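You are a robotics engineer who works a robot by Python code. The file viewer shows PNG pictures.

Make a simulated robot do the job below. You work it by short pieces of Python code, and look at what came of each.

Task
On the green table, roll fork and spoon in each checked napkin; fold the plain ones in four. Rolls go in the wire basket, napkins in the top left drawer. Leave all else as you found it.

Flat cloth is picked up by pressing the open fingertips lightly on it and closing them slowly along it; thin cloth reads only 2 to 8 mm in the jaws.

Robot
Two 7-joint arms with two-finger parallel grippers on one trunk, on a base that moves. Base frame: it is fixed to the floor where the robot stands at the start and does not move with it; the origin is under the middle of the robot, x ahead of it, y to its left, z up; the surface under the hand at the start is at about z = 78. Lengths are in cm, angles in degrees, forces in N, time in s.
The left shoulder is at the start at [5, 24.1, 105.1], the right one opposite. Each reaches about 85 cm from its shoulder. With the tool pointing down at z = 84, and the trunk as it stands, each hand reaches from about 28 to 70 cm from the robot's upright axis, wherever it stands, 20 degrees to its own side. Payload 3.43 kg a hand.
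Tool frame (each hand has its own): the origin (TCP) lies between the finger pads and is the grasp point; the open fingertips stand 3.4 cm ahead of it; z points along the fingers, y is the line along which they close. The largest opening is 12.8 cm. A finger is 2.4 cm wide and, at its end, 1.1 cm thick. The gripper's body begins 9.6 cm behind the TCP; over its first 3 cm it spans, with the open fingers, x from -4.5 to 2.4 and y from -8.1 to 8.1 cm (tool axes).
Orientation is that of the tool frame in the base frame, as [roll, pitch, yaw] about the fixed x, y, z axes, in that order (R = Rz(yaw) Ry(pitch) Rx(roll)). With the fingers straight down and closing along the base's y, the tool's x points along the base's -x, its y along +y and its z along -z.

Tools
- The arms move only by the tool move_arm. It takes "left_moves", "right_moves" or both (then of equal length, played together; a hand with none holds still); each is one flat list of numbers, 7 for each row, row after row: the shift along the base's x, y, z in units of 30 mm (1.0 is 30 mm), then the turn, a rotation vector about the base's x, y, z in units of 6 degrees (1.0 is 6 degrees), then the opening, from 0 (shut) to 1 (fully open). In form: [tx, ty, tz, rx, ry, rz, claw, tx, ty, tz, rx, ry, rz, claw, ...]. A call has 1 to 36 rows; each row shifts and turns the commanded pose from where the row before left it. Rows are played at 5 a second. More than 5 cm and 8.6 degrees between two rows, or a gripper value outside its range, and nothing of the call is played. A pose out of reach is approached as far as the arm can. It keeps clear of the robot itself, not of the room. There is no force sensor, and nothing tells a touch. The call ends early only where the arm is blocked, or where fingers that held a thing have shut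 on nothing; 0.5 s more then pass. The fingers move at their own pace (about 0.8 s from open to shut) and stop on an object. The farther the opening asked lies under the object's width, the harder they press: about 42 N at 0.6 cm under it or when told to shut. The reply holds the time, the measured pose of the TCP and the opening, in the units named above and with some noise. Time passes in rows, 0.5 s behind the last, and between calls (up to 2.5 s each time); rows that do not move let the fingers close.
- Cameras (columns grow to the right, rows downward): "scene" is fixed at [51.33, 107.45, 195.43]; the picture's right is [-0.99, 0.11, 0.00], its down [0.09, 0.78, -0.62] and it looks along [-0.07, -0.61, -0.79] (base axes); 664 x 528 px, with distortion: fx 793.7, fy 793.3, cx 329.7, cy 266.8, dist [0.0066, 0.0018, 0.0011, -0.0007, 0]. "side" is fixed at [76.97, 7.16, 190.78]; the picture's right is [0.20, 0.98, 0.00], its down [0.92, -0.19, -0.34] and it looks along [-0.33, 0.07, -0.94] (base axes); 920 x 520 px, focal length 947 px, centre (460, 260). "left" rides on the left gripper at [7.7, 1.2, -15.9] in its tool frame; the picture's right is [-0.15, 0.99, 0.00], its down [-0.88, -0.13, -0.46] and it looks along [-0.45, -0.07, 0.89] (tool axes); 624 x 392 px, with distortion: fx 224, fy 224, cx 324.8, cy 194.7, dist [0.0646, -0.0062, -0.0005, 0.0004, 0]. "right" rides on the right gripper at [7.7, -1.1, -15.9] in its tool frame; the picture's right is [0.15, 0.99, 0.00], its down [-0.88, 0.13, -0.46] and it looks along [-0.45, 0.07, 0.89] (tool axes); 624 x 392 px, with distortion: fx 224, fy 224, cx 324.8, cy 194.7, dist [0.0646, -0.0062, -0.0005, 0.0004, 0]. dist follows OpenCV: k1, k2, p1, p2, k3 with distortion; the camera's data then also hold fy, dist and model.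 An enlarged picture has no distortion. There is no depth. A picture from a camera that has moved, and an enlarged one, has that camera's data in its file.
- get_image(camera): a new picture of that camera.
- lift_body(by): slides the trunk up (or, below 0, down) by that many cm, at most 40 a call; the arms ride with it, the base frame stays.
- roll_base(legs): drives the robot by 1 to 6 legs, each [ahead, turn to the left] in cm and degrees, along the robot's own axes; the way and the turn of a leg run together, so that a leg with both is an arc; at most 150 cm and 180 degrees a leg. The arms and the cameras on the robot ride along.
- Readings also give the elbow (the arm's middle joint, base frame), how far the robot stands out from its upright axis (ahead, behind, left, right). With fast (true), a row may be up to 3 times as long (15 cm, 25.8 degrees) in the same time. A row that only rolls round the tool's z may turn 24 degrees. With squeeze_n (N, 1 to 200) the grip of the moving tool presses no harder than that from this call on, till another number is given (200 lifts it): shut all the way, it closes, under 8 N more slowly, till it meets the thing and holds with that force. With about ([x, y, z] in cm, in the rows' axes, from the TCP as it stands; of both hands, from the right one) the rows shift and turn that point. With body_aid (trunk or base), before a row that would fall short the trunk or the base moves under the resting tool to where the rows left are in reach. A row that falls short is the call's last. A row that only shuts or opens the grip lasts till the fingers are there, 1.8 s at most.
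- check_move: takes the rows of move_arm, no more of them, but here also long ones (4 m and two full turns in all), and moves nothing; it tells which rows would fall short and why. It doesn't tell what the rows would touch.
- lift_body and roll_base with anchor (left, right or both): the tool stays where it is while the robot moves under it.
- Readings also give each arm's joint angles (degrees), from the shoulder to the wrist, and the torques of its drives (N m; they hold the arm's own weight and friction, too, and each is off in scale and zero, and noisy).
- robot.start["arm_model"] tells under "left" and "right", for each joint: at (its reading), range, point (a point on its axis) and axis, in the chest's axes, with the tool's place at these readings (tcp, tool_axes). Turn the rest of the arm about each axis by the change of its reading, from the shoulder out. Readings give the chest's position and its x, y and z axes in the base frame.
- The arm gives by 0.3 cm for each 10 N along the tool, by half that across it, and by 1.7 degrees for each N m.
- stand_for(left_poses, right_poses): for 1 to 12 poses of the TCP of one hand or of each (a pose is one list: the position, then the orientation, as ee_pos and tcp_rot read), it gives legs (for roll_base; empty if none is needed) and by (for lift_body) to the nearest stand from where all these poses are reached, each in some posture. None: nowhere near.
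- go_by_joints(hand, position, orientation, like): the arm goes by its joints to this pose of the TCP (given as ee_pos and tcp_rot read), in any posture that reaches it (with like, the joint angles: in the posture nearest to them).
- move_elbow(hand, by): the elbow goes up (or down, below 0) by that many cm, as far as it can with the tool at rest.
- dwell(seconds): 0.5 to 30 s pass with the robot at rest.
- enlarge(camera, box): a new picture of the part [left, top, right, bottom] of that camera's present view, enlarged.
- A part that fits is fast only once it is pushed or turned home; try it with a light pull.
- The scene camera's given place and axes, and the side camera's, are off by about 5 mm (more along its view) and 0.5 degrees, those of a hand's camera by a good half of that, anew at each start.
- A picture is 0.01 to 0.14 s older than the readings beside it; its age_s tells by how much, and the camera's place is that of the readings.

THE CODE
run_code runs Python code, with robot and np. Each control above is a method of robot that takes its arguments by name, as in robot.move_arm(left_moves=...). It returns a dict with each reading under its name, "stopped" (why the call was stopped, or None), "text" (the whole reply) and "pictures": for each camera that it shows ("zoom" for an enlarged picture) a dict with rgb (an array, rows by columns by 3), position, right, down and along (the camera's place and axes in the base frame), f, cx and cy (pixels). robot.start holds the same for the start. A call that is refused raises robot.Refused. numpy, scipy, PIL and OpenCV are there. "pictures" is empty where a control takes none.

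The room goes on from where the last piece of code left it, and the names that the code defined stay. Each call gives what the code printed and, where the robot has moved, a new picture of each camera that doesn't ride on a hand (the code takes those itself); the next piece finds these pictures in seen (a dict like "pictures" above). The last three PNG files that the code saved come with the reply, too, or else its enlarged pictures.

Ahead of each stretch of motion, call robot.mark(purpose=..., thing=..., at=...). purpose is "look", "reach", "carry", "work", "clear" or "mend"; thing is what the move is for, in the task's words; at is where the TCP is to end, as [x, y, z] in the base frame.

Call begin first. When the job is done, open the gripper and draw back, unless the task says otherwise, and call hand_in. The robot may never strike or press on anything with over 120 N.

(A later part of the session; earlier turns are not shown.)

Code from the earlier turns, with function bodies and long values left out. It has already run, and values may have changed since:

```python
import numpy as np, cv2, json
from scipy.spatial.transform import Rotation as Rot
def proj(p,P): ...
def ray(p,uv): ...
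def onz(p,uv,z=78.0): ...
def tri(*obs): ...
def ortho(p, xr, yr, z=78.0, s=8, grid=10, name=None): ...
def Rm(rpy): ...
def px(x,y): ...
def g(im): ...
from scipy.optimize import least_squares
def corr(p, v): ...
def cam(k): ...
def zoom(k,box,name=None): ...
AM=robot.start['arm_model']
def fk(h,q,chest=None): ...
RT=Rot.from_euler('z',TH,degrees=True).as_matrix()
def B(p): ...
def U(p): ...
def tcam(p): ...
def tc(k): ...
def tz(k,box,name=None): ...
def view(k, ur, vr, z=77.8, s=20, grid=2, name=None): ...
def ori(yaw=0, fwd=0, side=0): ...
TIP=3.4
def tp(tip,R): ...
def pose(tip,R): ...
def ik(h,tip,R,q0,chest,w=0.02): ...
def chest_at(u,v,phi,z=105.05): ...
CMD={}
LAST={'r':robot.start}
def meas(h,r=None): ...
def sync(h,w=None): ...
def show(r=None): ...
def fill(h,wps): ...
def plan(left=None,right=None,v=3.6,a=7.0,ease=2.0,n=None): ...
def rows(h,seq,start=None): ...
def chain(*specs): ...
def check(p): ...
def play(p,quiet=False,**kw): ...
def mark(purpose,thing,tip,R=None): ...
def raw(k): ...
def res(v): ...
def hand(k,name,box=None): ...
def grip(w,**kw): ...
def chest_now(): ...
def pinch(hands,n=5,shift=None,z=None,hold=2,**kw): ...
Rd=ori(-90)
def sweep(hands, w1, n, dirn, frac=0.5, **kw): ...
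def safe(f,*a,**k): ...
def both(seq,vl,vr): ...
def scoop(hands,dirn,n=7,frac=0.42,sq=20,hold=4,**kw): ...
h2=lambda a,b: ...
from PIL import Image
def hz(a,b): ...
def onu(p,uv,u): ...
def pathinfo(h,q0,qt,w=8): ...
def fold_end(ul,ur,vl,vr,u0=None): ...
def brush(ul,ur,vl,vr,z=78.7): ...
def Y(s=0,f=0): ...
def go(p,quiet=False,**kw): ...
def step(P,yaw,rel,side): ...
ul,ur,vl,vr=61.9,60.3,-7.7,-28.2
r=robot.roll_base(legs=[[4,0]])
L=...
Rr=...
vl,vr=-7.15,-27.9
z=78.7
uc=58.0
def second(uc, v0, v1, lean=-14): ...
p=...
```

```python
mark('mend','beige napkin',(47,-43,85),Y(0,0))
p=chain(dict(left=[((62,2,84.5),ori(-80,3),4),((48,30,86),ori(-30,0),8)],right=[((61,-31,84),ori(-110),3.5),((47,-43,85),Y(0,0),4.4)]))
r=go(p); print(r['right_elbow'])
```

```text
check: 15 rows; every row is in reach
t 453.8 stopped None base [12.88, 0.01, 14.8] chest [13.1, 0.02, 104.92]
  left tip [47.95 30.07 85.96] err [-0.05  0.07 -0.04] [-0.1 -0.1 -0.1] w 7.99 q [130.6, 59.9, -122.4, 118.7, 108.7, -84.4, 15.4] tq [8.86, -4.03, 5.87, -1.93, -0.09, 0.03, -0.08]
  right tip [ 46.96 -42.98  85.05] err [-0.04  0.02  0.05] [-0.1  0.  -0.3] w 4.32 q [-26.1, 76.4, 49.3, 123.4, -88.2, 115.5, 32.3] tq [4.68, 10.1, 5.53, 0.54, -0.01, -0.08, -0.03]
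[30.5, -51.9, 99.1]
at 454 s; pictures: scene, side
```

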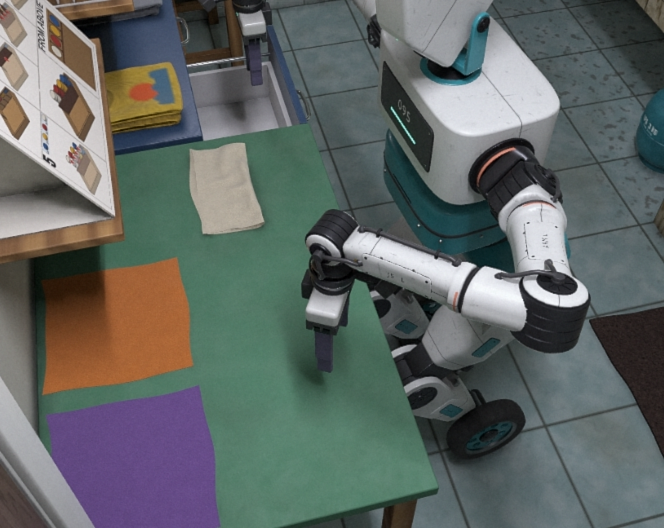

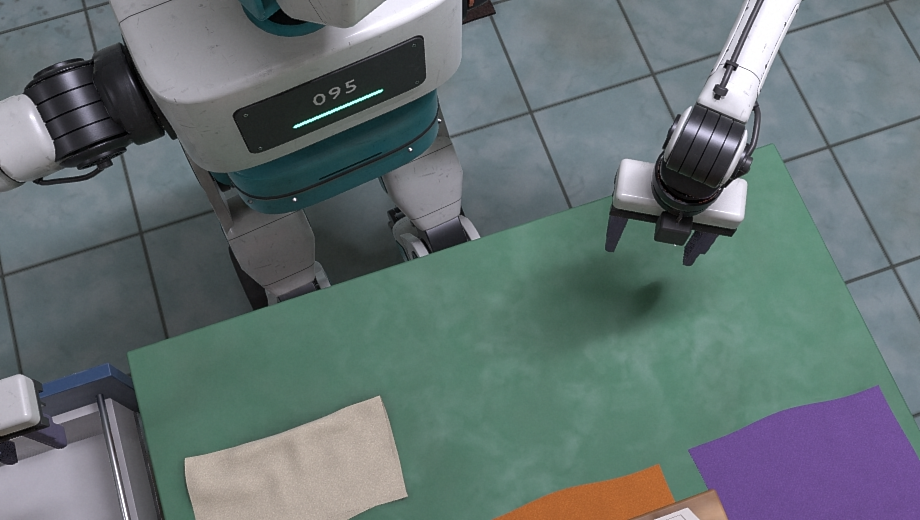

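```python
a=view('scene',(46,70),(-36,0),s=30,name='a.png')
b=view('side',(46,70),(-36,0),s=30,name='b.png')
for name,way in [('direct',[((53,-35,82),Y(0,0),4.4)]),('lean10',[((53,-37,82),Y(0,12),4.4)]),('lean20',[((54,-40,82),Y(0,15),4.4),((58,-33,81),Y(0,10),4.4)]),('side',[((52,-33,82),Y(12,8),4.4)])]:
    p=chain(dict(right=way+[((uc,-28.3,80),Y(1.3,0),4.4)],v=6),dict(right=second(uc,-30,-5.4,-14),v=6),dict(right=[((uc,2,78.8),Y(0,0),2.4)],v=6))
    print(name); check(p)
```

```text
direct
check: 18 rows; right hand would fall short: row 12, 13, 14, 15, 16, 17, 18 (row 12: joint 1, 2 at its end (1 is at the shoulder); short by 3.8 cm and 3.0 degrees; another posture of the arm reaches the last pose; with body_aid the robot looks for a place from which the rows are in reach)
lean10
check: 19 rows; right hand would fall short: row 13, 14, 15, 16, 17, 18, 19 (row 13: joint 1, 2 at its end (1 is at the shoulder); short by 3.8 cm and 3.0 degrees; another posture of the arm reaches the last pose; with body_aid the robot looks for a place from which the rows are in reach)
lean20
check: 21 rows; right hand would fall short: row 15, 16, 17, 18, 19, 20, 21 (row 15: joint 1, 2 at its end (1 is at the shoulder); short by 3.8 cm and 3.0 degrees; another posture of the arm reaches the last pose; with body_aid the robot looks for a place from which the rows are in reach)
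side
check: 19 rows; right hand would fall short: row 13, 14, 15, 16, 17, 18, 19 (row 13: joint 1, 2 at its end (1 is at the shoulder); short by 3.8 cm and 3.0 degrees; another posture of the arm reaches the last pose; with body_aid the robot looks for a place from which the rows are in reach)
at 454 s; pictures: scene, side, a.png, b.png
```

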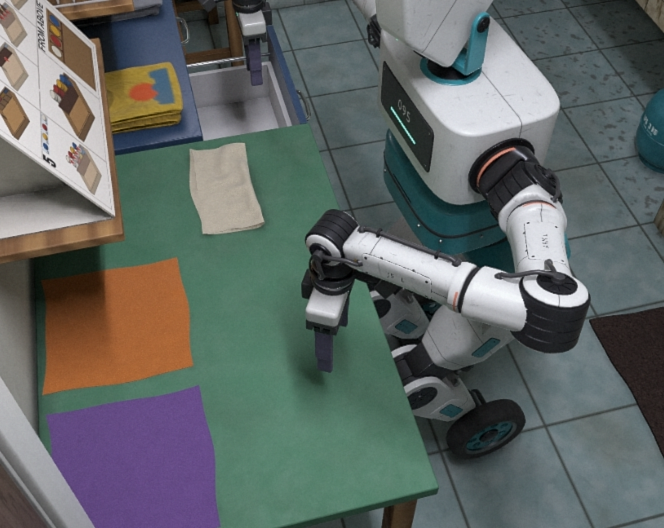

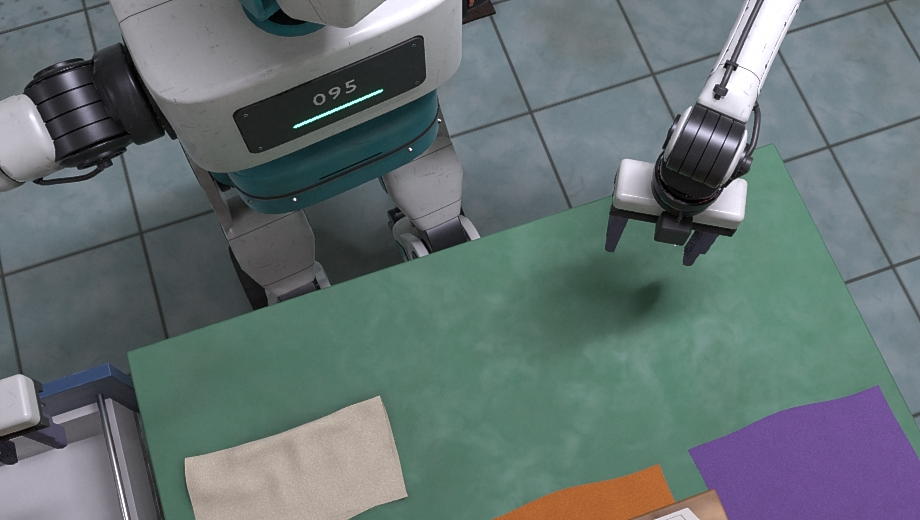

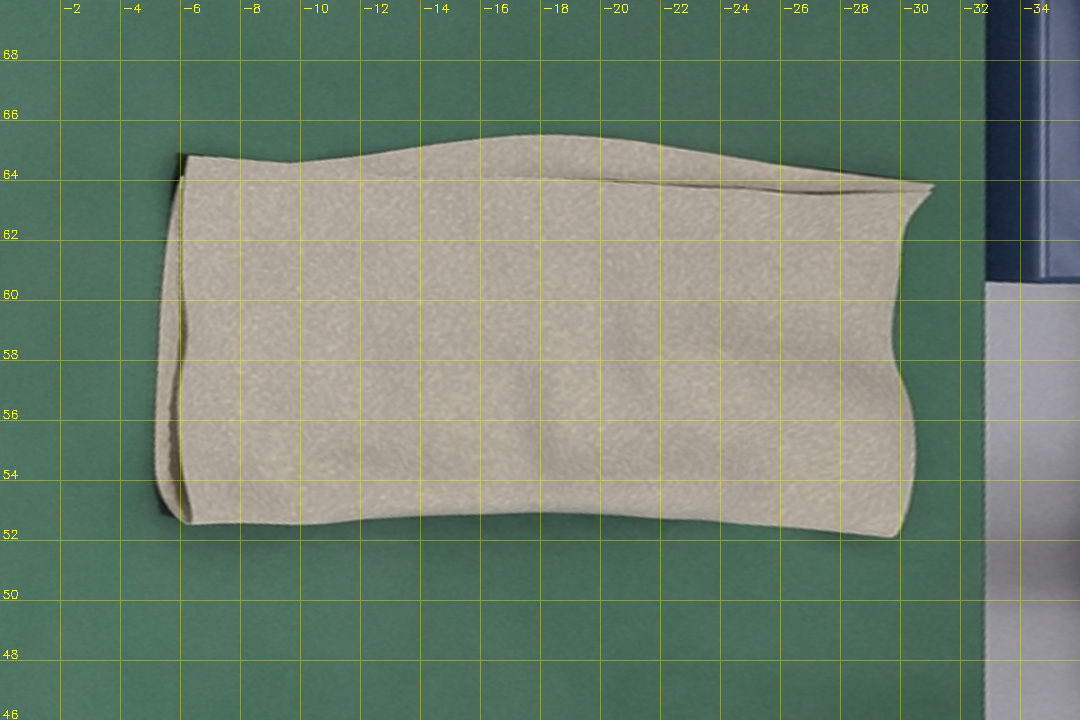

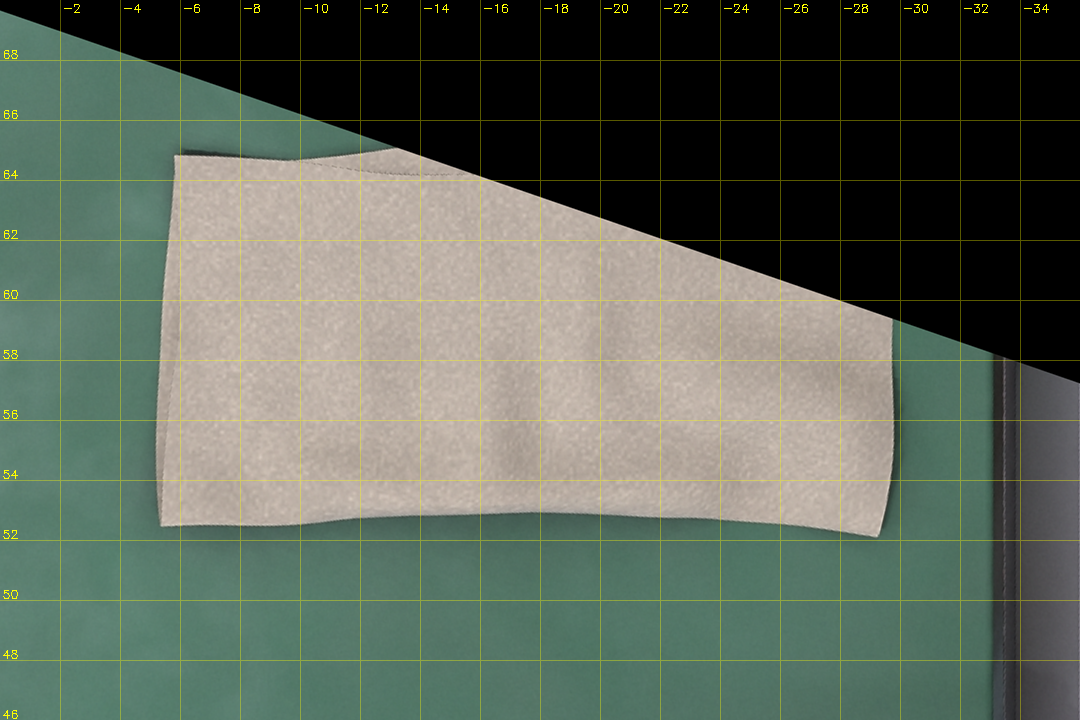

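```python
ch=chest_now(); q0=np.array(LAST['r']['right_joint angles'],float)
lo,hi=np.array(AM['right']['range']).T
def ik1(tip,R,q0,j1):
    P=tp(np.array(tip,float),R)
    def f(x):
        q=np.r_[j1,x]; p,Rq,_,_=fk('right',q,ch)
        return np.r_[p-P,Rot.from_matrix(Rq@R.T).as_rotvec()*30]
    s=least_squares(f,q0[1:]); return np.r_[j1,s.x],np.linalg.norm(s.fun)
for tip in [(47,-43,85),(52,-38,84),(55,-33,83)]:
    print(tip); q=q0.copy()
    for j1 in range(-26,171,16):
        q,e=ik1(tip,Y(0,0),q,j1); o=fk('right',q,ch); print('  ',q.round(0),round(e,2),np.round(o[2][3],1) if np.ndim(o[2])==2 else np.round(o[2],1))
```

```text
(47, -43, 85)
   [-26.  76.  49. 123. -88. 115.  32.] 0.0 [ 23.  -55.6  99.1]
   [-10.  72.  37. 123. -92. 122.  32.] 0.0 [ 24.3 -54.7  96.1]
   [  6.  62.  29. 123. -98. 134.  31.] 0.0 [ 27.2 -52.4  91.4]
   [  22.   44.   28.  123. -118.  154.   20.] 0.0 [ 33.  -46.1  85.6]
   [  38.   22.   34.  123. -204.  165.  -56.] 0.0 [ 40.9 -35.4  83.6]
   [  54.    3.   45.  123. -253.  145.  -95.] 0.0 [ 46.8 -25.   87.9]
   [  70.  -10.   58.  123. -267.  124. -100.] 0.0 [ 49.5 -18.1  95.4]
   [  86.  -17.   72.  123. -276.  106. -100.] 0.0 [ 49.8 -14.3 103.4]
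   [ 102.  -20.   86.  123. -284.   91.  -97.] 0.0 [ 48.6 -13.  111.2]
   [ 118.  -19.  100.  123. -292.   76.  -92.] 0.0 [ 46.2 -13.7 118.6]
   [ 134.  -15.  114.  123. -304.   61.  -84.] 0.0 [ 42.4 -16.5 125.5]
   [ 150.   -5.  128.  123. -323.   47.  -68.] 0.0 [ 37.1 -22.1 131.2]
   [ 166.   10.  140.  123. -358.   39.  -36.] 0.0 [ 30.3 -30.9 133.9]
(52, -38, 84)
   [-26.  95.  35. 119. -81.  95.  39.] 0.0 [ 27.6 -55.3 107.9]
   [-10. 100.  16. 119. -79.  90.  38.] 0.0 [ 27.2 -55.  110.4]
   [  6. 100.  -0. 121. -78.  89.  37.] 1.08 [ 25.8 -55.3 110.6]
   [ 22.  72.  -0. 120. -94. 117.  40.] 0.65 [ 29.6 -53.8  96.9]
   [  38.   20.   22.  119. -178.  161.  -21.] 0.0 [ 41.2 -33.9  83.2]
   [  54.   -7.   40.  119. -248.  141.  -78.] 0.0 [ 46.2 -19.5  88. ]
   [  70.  -21.   57.  119. -265.  121.  -85.] 0.0 [ 47.6 -12.4  95.8]
   [  86.  -28.   74.  119. -274.  104.  -85.] 0.0 [ 47.4  -9.3 103.5]
   [ 102.  -30.   90.  119. -282.   90.  -83.] 0.0 [ 46.3  -8.5 110.7]
   [ 118.  -27.  107.  119. -290.   76.  -79.] 0.0 [ 44.5  -9.7 117.7]
   [ 134.  -21.  124.  119. -303.   61.  -71.] 0.0 [ 41.6 -13.3 124.7]
   [ 150.   -6.  141.  119. -327.   45.  -52.] 0.0 [ 37.2 -21.1 131. ]
   [ 166.   21.  159.  119. -381.   41.   -4.] 0.0 [ 30.8 -35.9 132.3]
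(55, -33, 83)
   [-26. 118.  22. 117. -70.  74.  42.] 0.0 [ 32.2 -51.  117.8]
   [-10. 131.  -0. 121. -59.  58.  33.] 2.64 [ 29.  -47.9 124.5]
   [  6.  97.  -0. 125. -81.  85.  42.] 5.27 [ 25.9 -55.5 109.1]
   [  22.   61.    0.  123. -103.  120.   42.] 4.06 [ 31.4 -51.1  91.6]
   [  38.   52.  -11.  117. -107.  131.   44.] 0.0 [ 37.  -47.6  90.8]
   [ 54.  70. -38. 117. -93. 111.  48.] 0.0 [ 34.7 -52.3  99.1]
   [ 70.  74. -57. 117. -89. 104.  48.] 0.0 [ 34.  -53.2 102.5]
   [ 86.  76. -76. 117. -86. 100.  48.] 0.0 [ 33.6 -53.4 104.8]
   [102.  76. -94. 117. -84.  96.  47.] 0.0 [ 33.3 -53.5 106.7]
   [ 118.   75. -112.  117.  -82.   92.   47.] 0.0 [ 33.  -53.5 108.8]
   [ 134.   73. -131.  117.  -78.   87.   46.] 0.0 [ 32.7 -53.1 111.4]
   [ 150.   66. -151.  117.  -73.   78.   43.] 0.0 [ 32.3 -51.8 115.8]
   [ 166.   43. -180.  119.  -53.   55.   31.] 1.5 [ 30.6 -45.4 126.3]
at 454 s; pictures: none, as the robot has not moved
```

```python
tipe=np.array([56.5,-30.5,85.])
for j1 in (100,120,135):
    qe,e=ik1(tipe,Y(0,0),np.array([102,70,-94,117,-84,96,47.]),j1); print('end',qe.round(0),round(e,2))
    for s in np.linspace(0,1,7):
        q=q0+(qe-q0)*s; p_,R_,pts,_=fk('right',q,ch); print('   ',(p_+TIP*R_[:,2]).round(1),R_[:,2].round(2),pts[3].round(0))
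import inspect
print(B(tp(tipe,Y(0,0))), Rot.from_matrix(RT@Y(0,0)).as_euler('xyz',degrees=True), LAST['r']['right_tcp_rot'], LAST['r']['right_ee_pos'])
```

```text
end [100.  70. -88. 113. -82.  99.  50.] 0.0
    [ 47.  -43.   85.1] [-0. -0. -1.] [ 23. -56.  99.]
    [ 49.  -39.2  83.7] [-0.    0.09 -1.  ] [ 25. -55.  98.]
    [ 50.9 -35.3  83.2] [-0.01  0.14 -0.99] [ 28. -54.  98.]
    [ 52.6 -32.1  83.2] [-0.02  0.16 -0.99] [ 31. -54.  98.]
    [ 54.  -29.9  83.5] [-0.03  0.13 -0.99] [ 34. -53. 101.]
    [ 55.3 -29.3  84.1] [-0.02  0.08 -1.  ] [ 36. -52. 104.]
    [ 56.5 -30.5  85. ] [ 0. -0. -1.] [ 36. -52. 107.]
end [ 120.   69. -112.  113.  -78.   92.   49.] 0.0
    [ 47.  -43.   85.1] [-0. -0. -1.] [ 23. -56.  99.]
    [ 49.3 -38.   83.5] [-0.01  0.11 -0.99] [ 26. -55.  98.]
    [ 51.3 -33.1  83. ] [-0.02  0.18 -0.98] [ 29. -54.  98.]
    [ 52.9 -29.3  83.1] [-0.04  0.19 -0.98] [ 33. -53.  99.]
    [ 54.1 -27.3  83.5] [-0.04  0.15 -0.99] [ 35. -53. 102.]
    [ 55.3 -27.7  84.1] [-0.03  0.08 -1.  ] [ 36. -52. 106.]
    [ 56.5 -30.5  85. ] [ 0. -0. -1.] [ 35. -52. 111.]
end [ 135.   66. -130.  113.  -74.   85.   48.] 0.0
    [ 47.  -43.   85.1] [-0. -0. -1.] [ 23. -56.  99.]
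    [ 49.4 -36.8  83.2] [-0.01  0.14 -0.99] [ 26. -55.  97.]
    [ 51.5 -30.7  82.7] [-0.03  0.23 -0.97] [ 30. -54.  97.]
    [ 52.8 -26.2  82.9] [-0.06  0.24 -0.97] [ 34. -53. 100.]
    [ 53.9 -24.3  83.2] [-0.06  0.18 -0.98] [ 37. -52. 104.]
    [ 55.1 -25.8  83.8] [-0.04  0.09 -1.  ] [ 37. -51. 109.]
    [ 56.5 -30.5  85. ] [ 0. -0. -1.] [ 35. -51. 114.]
[ 60.19492546 -22.33989589  88.4       ] [180.   0.   8.] [179.9, 0.0, 7.7] [52.48, -36.02, 88.45]
at 454 s; pictures: none, as the robot has not moved
```

```python
tipe=np.array([57.3,-29.3,84.])
qe,e=ik1(tipe,Y(0,0),np.array([102,70,-94,117,-84,96,47.]),105)
mark('reach','beige napkin',tipe,Y(0,0))
r=robot.go_by_joints(hand='right',position=[float(x) for x in B(tp(tipe,Y(0,0)))],orientation=[180.,0.,8.],like=[float(x) for x in qe]); LAST['r']=r; print(r['stopped']); sync('right',4.4); show()
b=view('right',(48,68),(-36,-16),s=40,name='b.png')
c=hand('right','c.png',[200,60,440,220])
```

```text
None
t 458.4 stopped None base [12.88, 0.01, 14.8] chest [13.09, 0.03, 104.88]
  left tip [47.96 30.07 85.99] err [-0.04  0.07 -0.01] [-0.1 -0.1 -0.1] w 7.99 q [130.6, 59.8, -122.2, 118.6, 108.8, -84.5, 15.4] tq [9.51, -4.14, 5.9, -2.28, -0.05, -0.03, 0.0]
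  right tip [ 57.34 -29.28  84.  ] err [0. 0. 0.] [0. 0. 0.] w 4.32 q [104.8, 67.9, -96.1, 112.2, -81.8, 94.8, 51.1] tq [9.14, -1.71, 6.81, -0.15, -0.1, 0.04, 0.03]
at 458 s; pictures: scene, side, b.png, c.png
```

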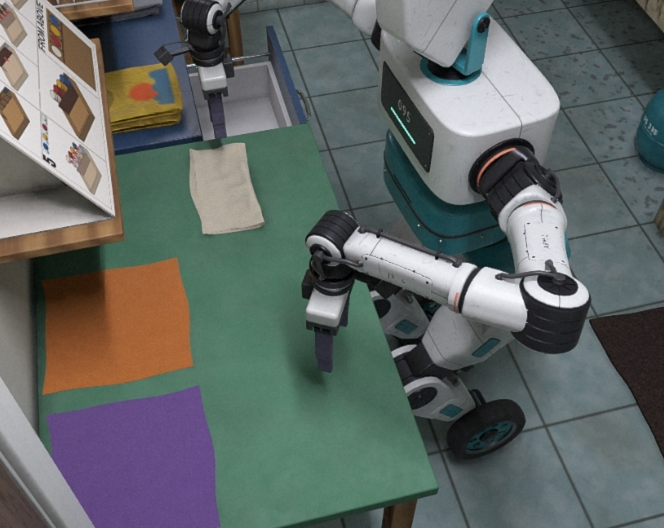

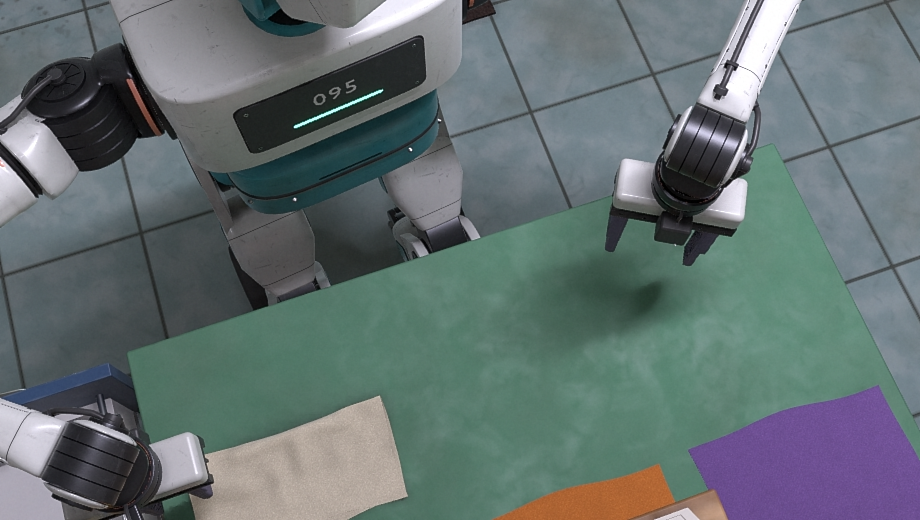

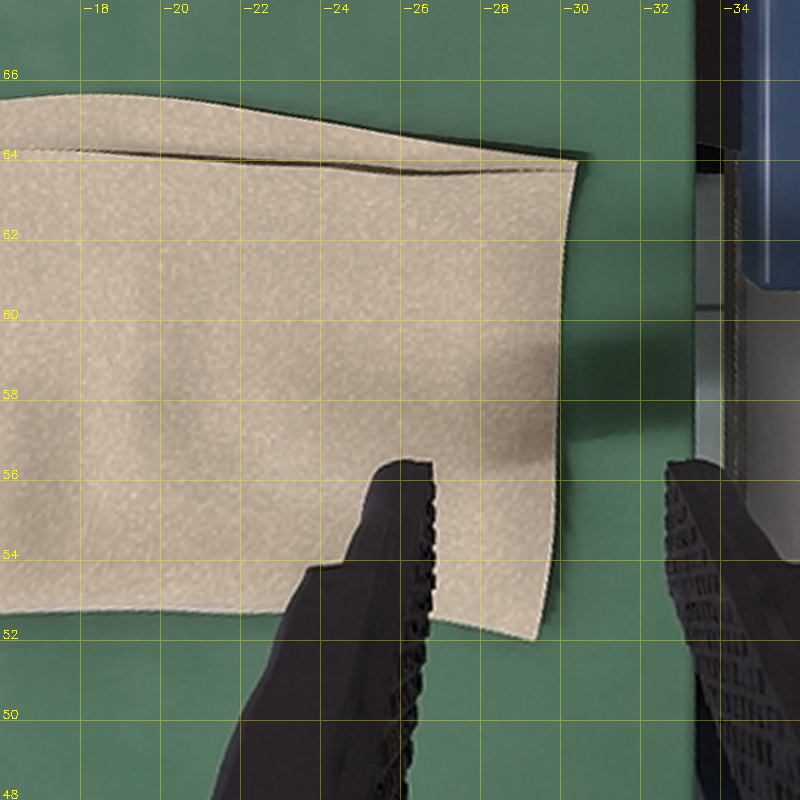

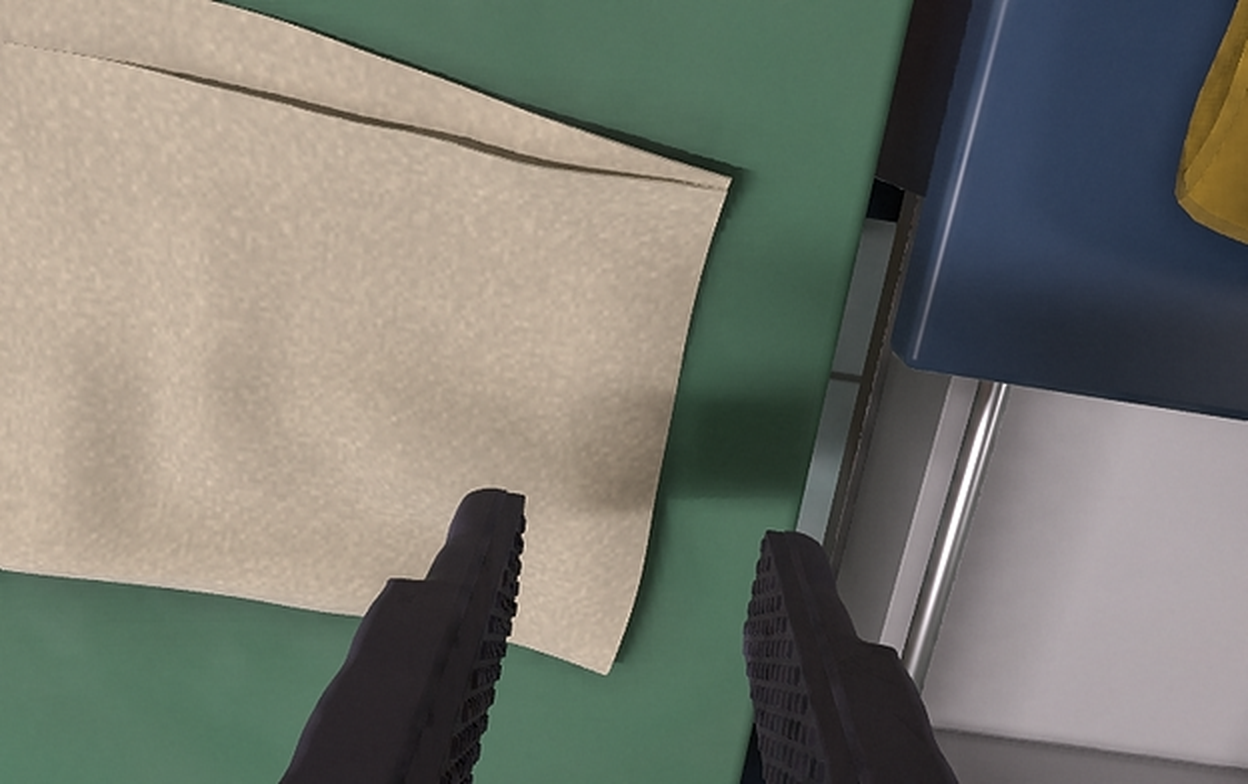

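```python
mark('reach','beige napkin',(57.2,-28.15,77.97),Y(1.3,0))
go(chain(dict(right=[((57.2,-28.2,80),Y(1.3,0),4.4),((57.2,-28.15,78.7),Y(1.3,0),4.4)],v=2),dict(right=[((57.2,-28.15,77.97),Y(1.3,0),4.4)],n=3)),quiet=True)
scoop(['right'],np.array([0,1.,0]))
c=hand('right','c.png',[200,60,440,220])
```

```text
check: 8 rows; every row is in reach
t 462.3 stopped None base [12.88, 0.02, 14.8] chest [13.07, 0.03, 104.89]
  left tip [47.95 30.07 86.  ] err [-0.05  0.07  0.  ] [-0.1 -0.1 -0.1] w 7.99 q [130.6, 59.8, -122.3, 118.6, 108.8, -84.5, 15.4] tq [8.81, -4.09, 6.02, -1.86, -0.07, -0.02, -0.04]
  right tip [ 57.18 -26.32  78.16] err [-0.02 -0.02  0.13] [-0.1 -0.1 -0.1] w 1.04 q [97.1, 65.2, -98.0, 114.4, -87.3, 86.3, 55.8] tq [8.36, -0.83, 5.35, 0.11, -0.19, -0.31, 0.04]
at 462 s; pictures: scene, side, c.png
```

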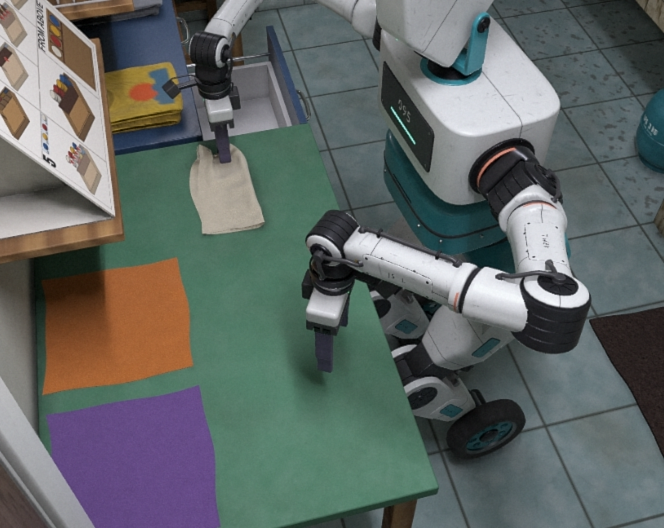

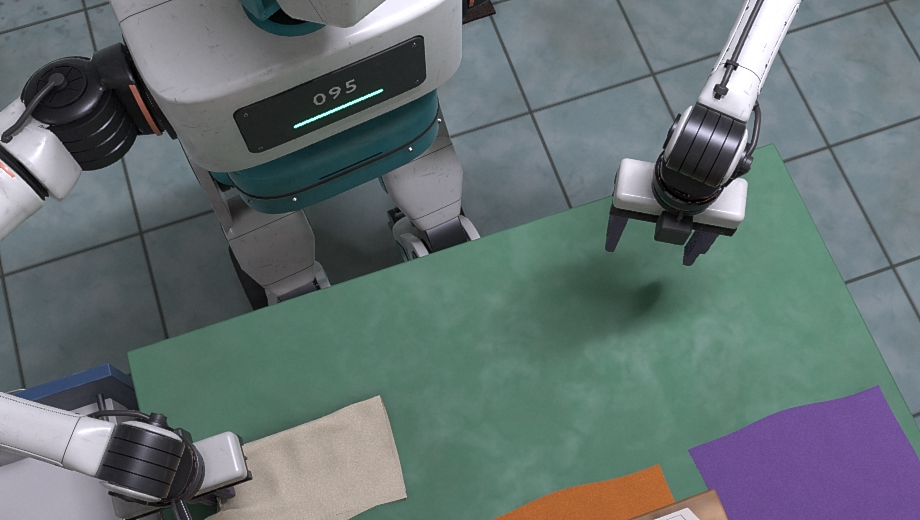

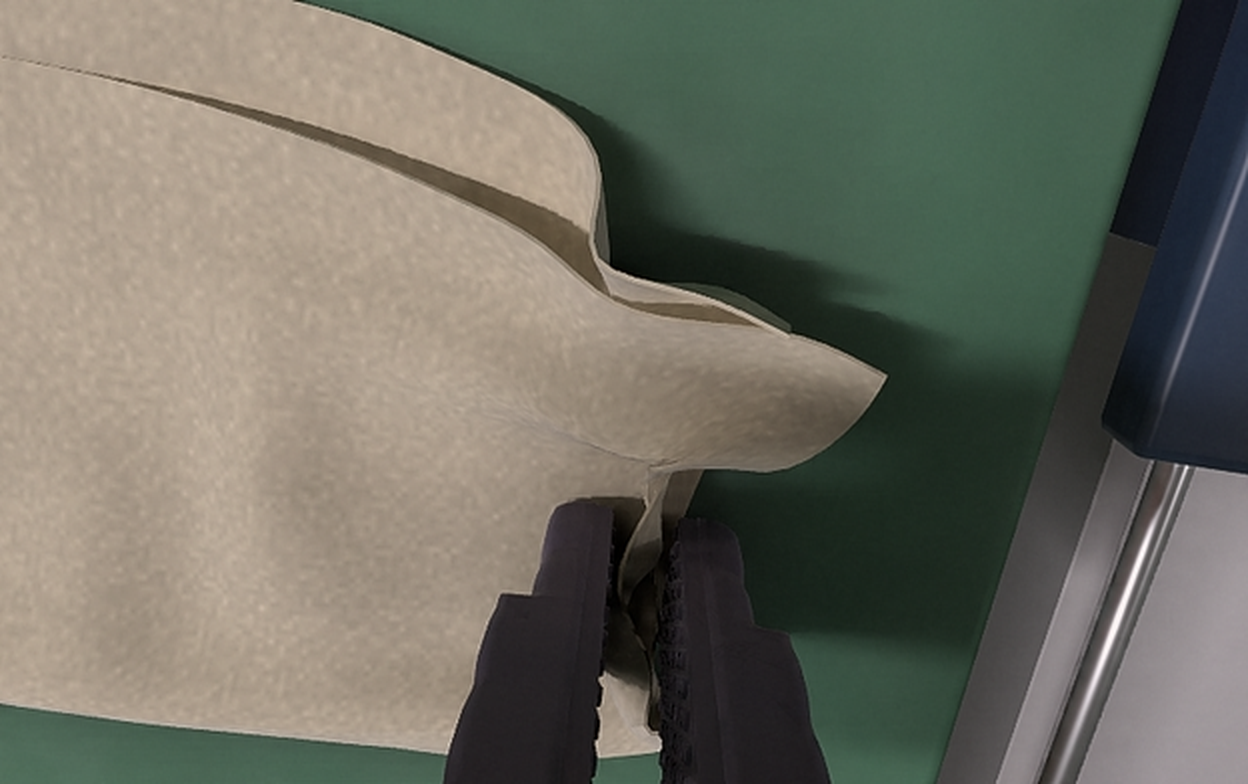

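```python
Image.fromarray(tz('scene',[175,115,275,195])['rgb']).resize((1100,880),Image.LANCZOS).save('a.png')
Image.fromarray(tz('side',[170,420,330,520])['rgb']).save('b.png')
c=hand('right','c.png',[290,110,390,220]); Image.fromarray(c['rgb']).resize((c['rgb'].shape[1]*2,c['rgb'].shape[0]*2),Image.LANCZOS).save('c.png')
```

```text
at 463 s; pictures: a.png, b.png, c.png
```

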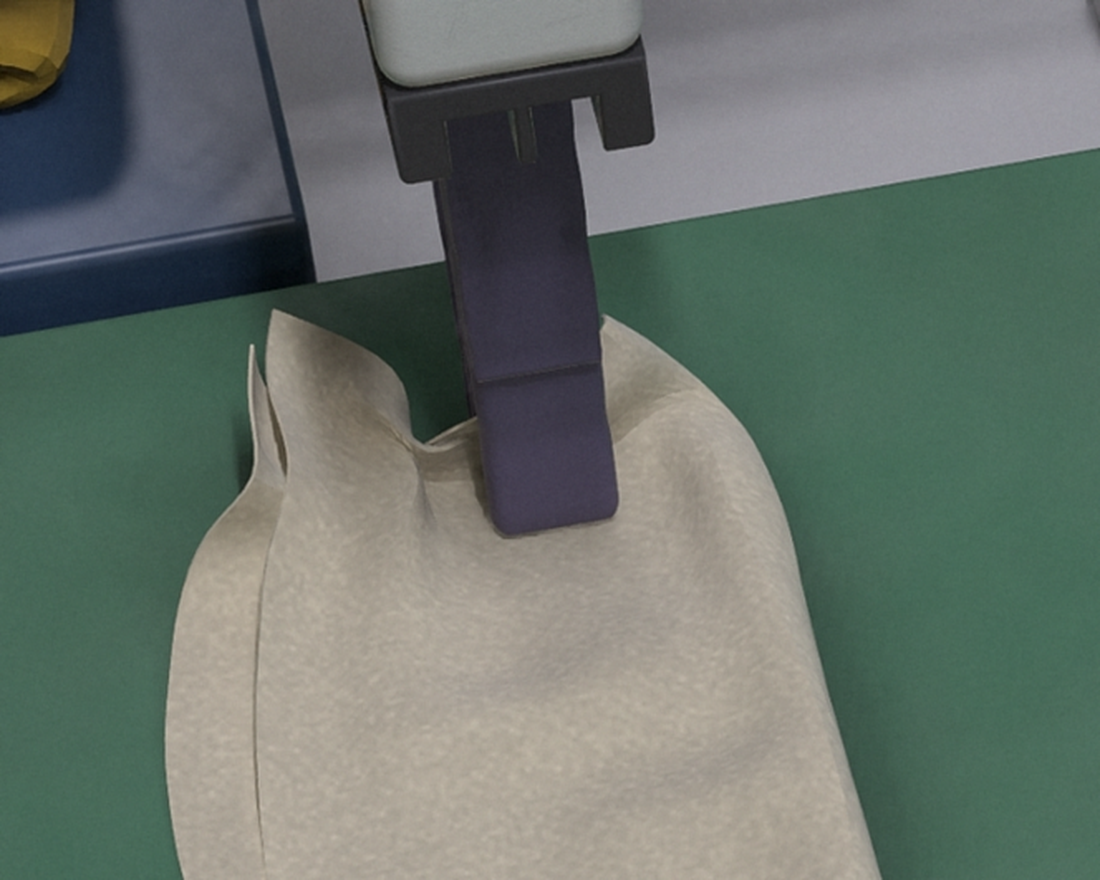

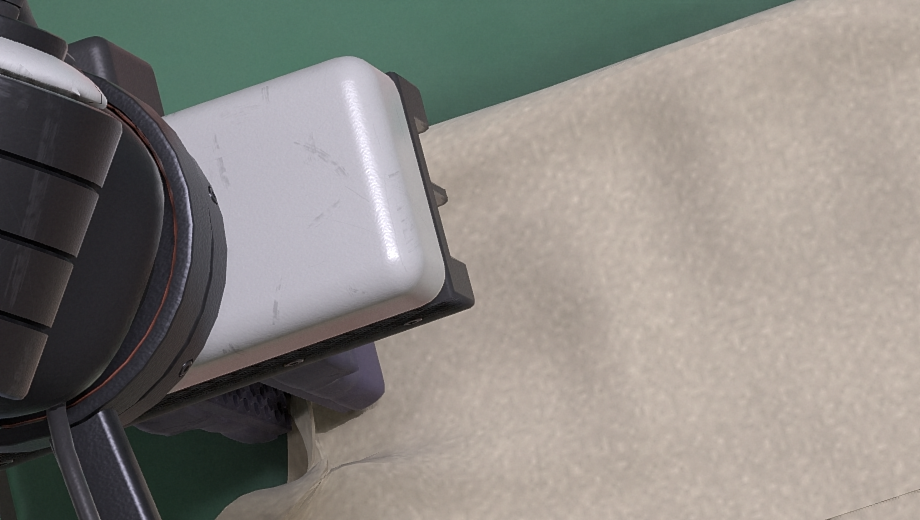

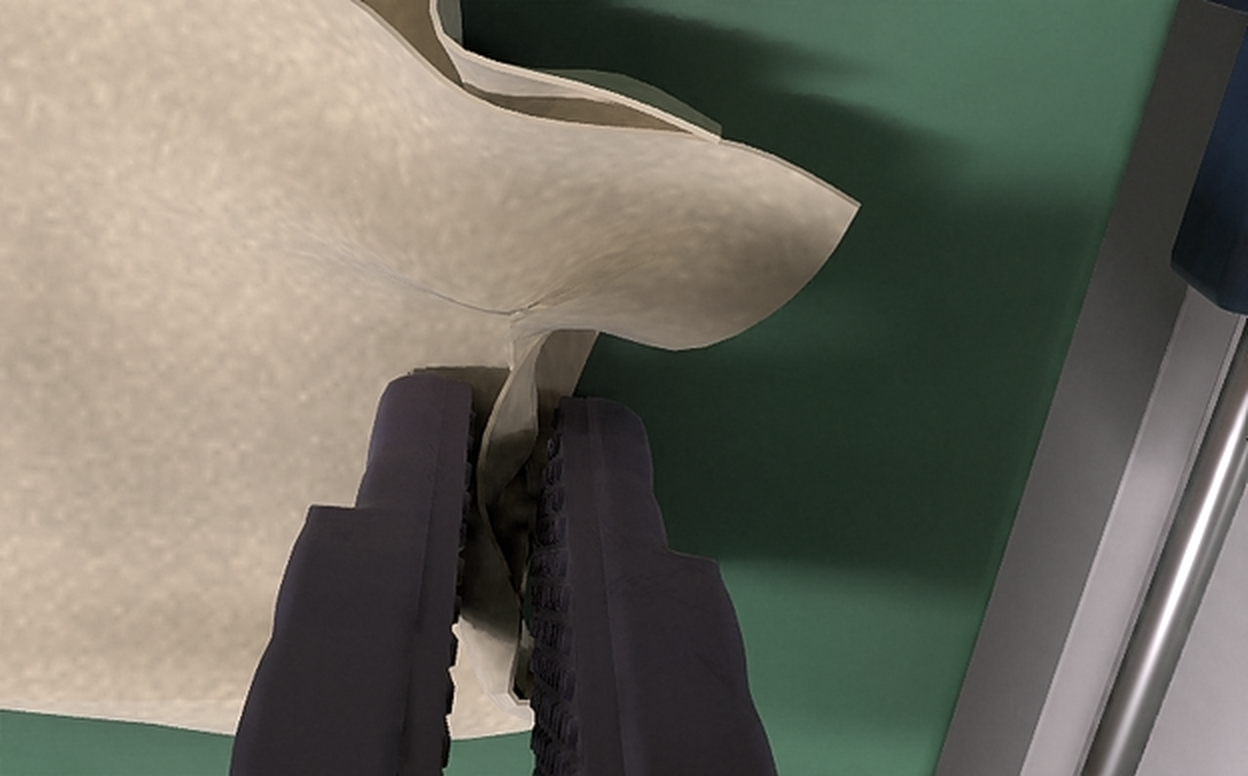

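```python
t=CMD['right'][0]
mark('work','beige napkin',(57.2,t[1]+0.2,79.4),Y(0,0))
go(chain(dict(right=[((57.2,t[1],78.25),Y(1,0),0)],n=3),dict(right=[((57.2,t[1]+0.2,79.4),Y(0,0),0)],n=4)),squeeze_n=60)
Image.fromarray(tz('scene',[175,115,275,195])['rgb']).resize((1100,880),Image.LANCZOS).save('a.png')
c=hand('right','c.png',[290,110,390,220])
```

```text
check: 7 rows; every row is in reach
t 464.4 stopped None base [12.88, 0.01, 14.8] chest [13.1, 0.02, 104.87]
  left tip [47.96 30.06 85.96] err [-0.04  0.06 -0.04] [-0.1 -0.1 -0.1] w 7.99 q [130.6, 59.8, -122.3, 118.6, 108.8, -84.5, 15.4] tq [9.66, -4.5, 6.31, -2.15, 0.01, -0.13, -0.03]
  right tip [ 57.24 -26.15  79.34] err [ 0.04 -0.04 -0.06] [-0.1 -0.2 -0. ] w 0.22 q [100.3, 63.8, -99.5, 114.4, -86.2, 87.9, 57.0] tq [10.0, -1.02, 6.96, -0.33, 0.05, 0.08, -0.04]
at 464 s; pictures: scene, side, a.png, c.png
```

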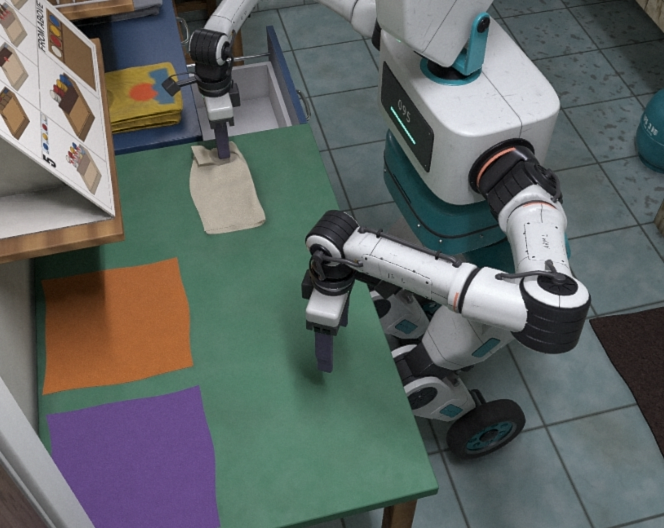

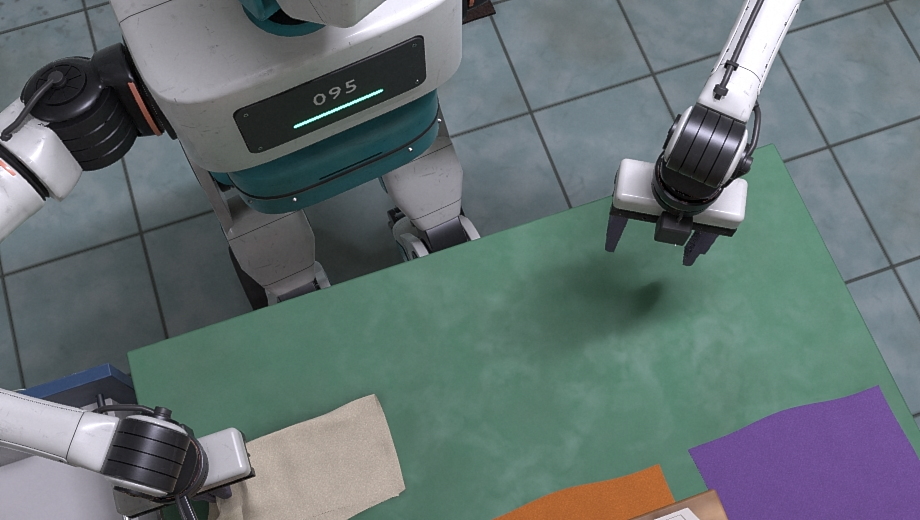

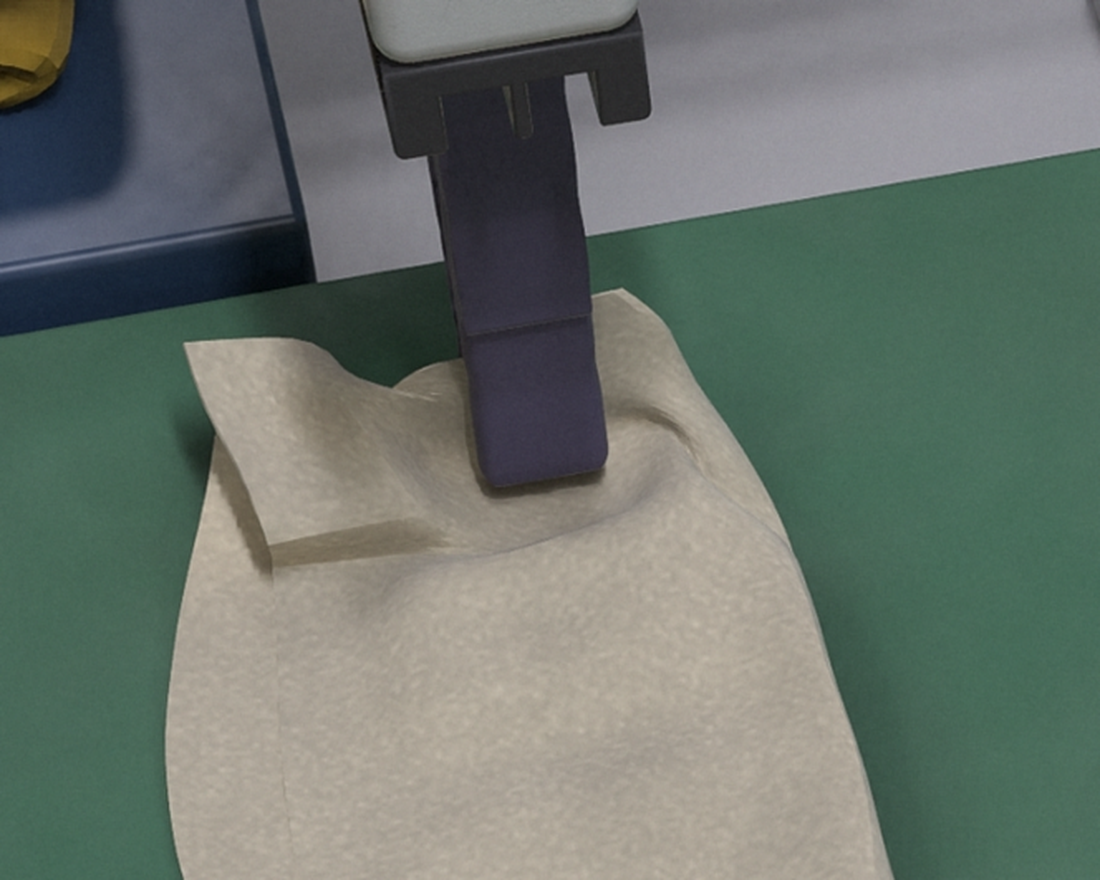

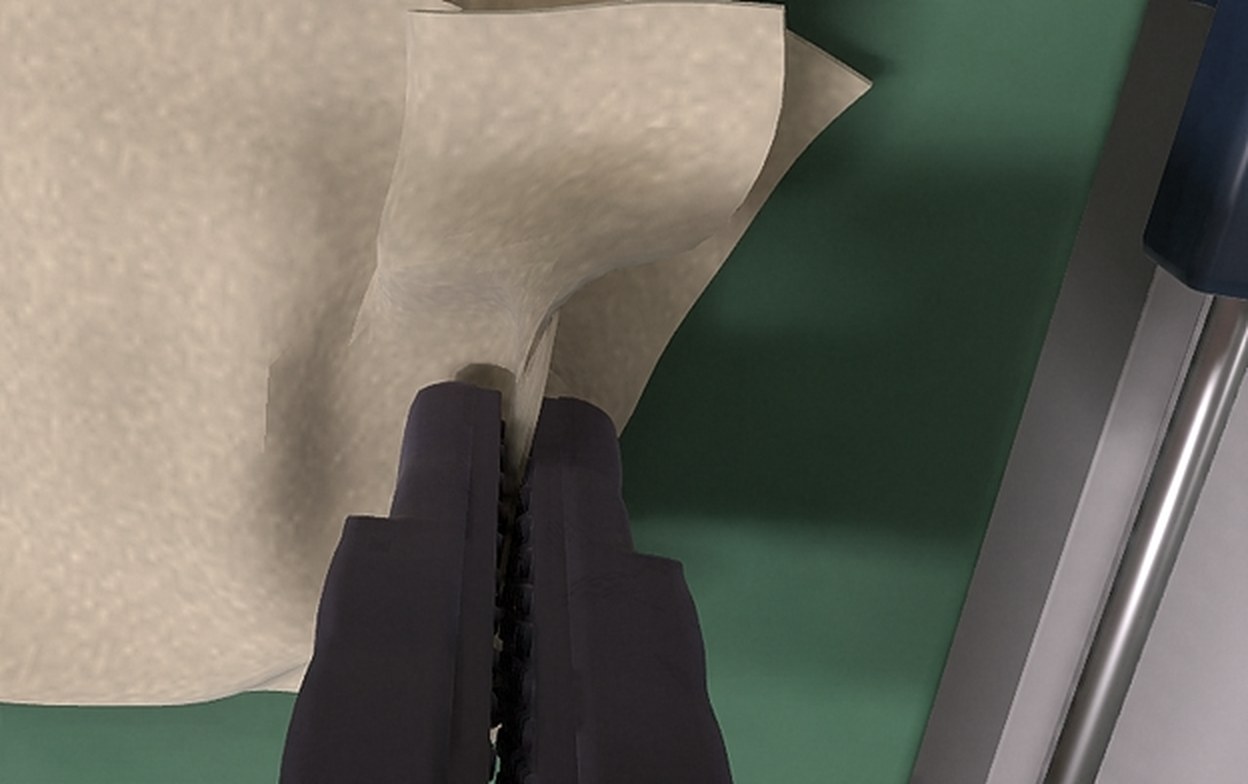

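```python
a=view('scene',(48,68),(-36,0),s=33,name='a.png')
b=view('side',(48,68),(-36,0),s=33,name='b.png')
c=view('right',(48,68),(-36,-10),s=40,name='c.png')
```

```text
at 464 s; pictures: a.png, b.png, c.png
```

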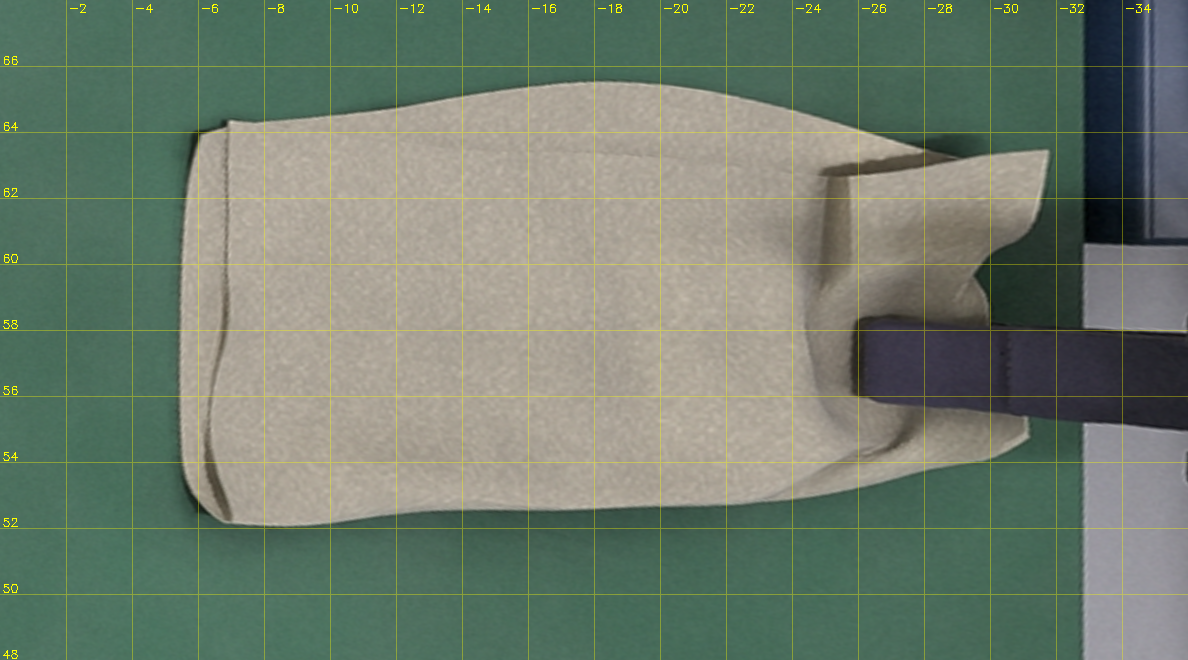

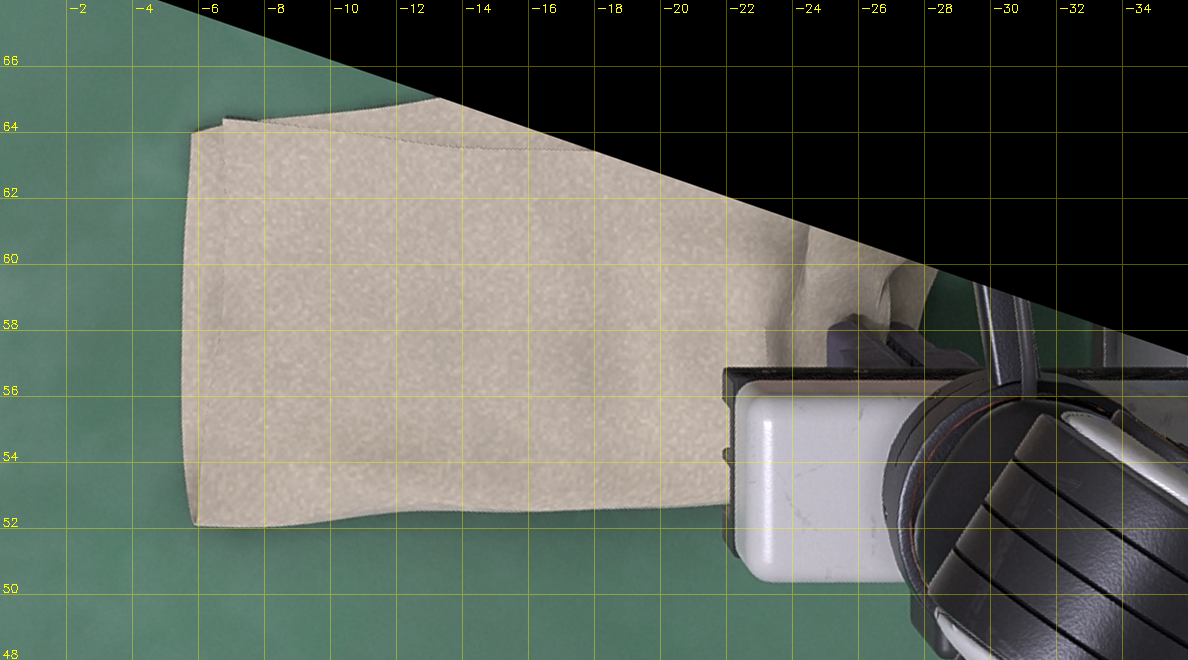

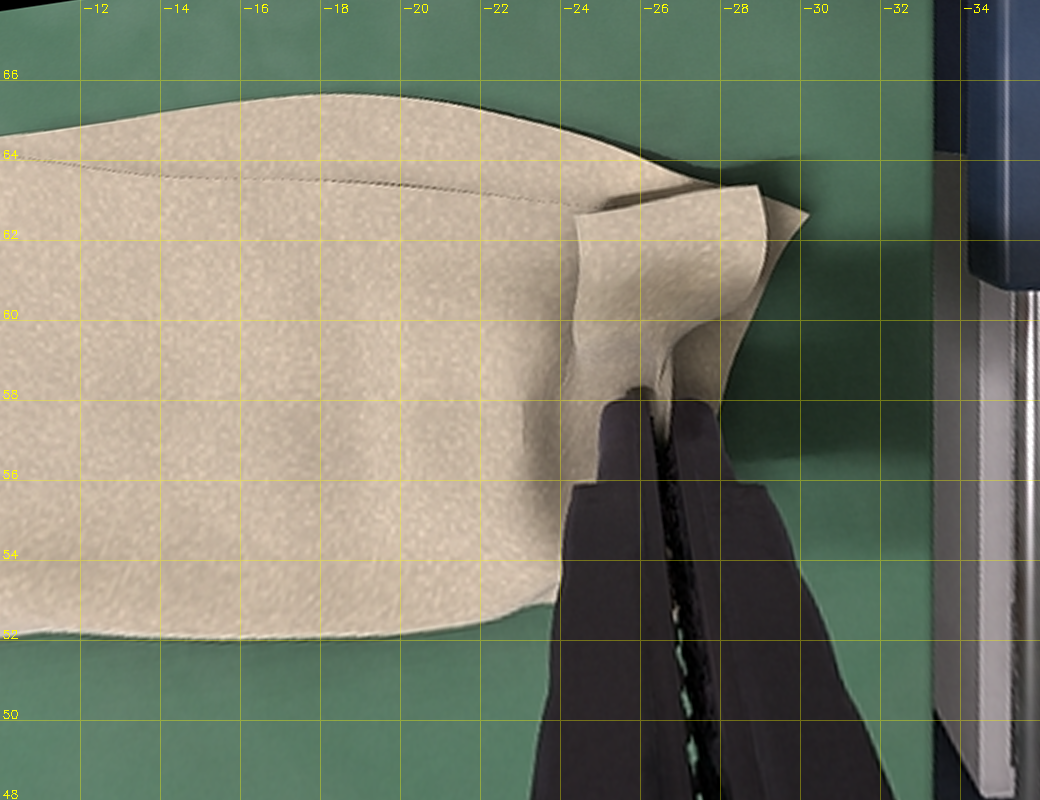

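```python
mark('mend','beige napkin',(57.6,-30.6,81),Y(0,0))
p=chain(dict(right=[((57.7,-25.6,78.9),Y(0,0),0)],n=3),
        dict(right=[((57.7,-25.7,78.85),Y(0,0),2.4)],n=1),
        dict(right=[((57.7,-26.4,78.75),Y(0,0),2.4)],n=3),
        dict(right=[((57.7,-31.0,78.6),Y(0,0),2.4)],n=5),
        dict(right=[((57.7,-30.6,81),Y(0,0),3.2)],n=2))
go(p,squeeze_n=20)
a=view('scene',(48,68),(-36,0),s=33,name='a.png')
b=hand('right','b.png',[200,60,440,220])
c=view('right',(48,68),(-36,-10),s=40,name='c.png')
```

```text
check: 14 rows; every row is in reach
t 467.6 stopped None base [12.88, 0.01, 14.8] chest [13.1, 0.03, 104.88]
  left tip [47.97 30.06 85.99] err [-0.03  0.06 -0.01] [-0.1 -0.1 -0.1] w 7.99 q [130.6, 59.8, -122.2, 118.6, 108.8, -84.5, 15.4] tq [9.27, -4.59, 6.21, -1.81, -0.05, -0.07, -0.01]
  right tip [ 57.71 -30.62  81.  ] err [ 0.01 -0.02  0.  ] [-0.4 -0.2 -0. ] w 3.2 q [101.1, 69.5, -97.2, 112.2, -85.7, 91.7, 49.3] tq [9.57, -2.1, 6.55, -0.38, 0.02, 0.05, -0.06]
at 468 s; pictures: scene, side, a.png, b.png, c.png
```

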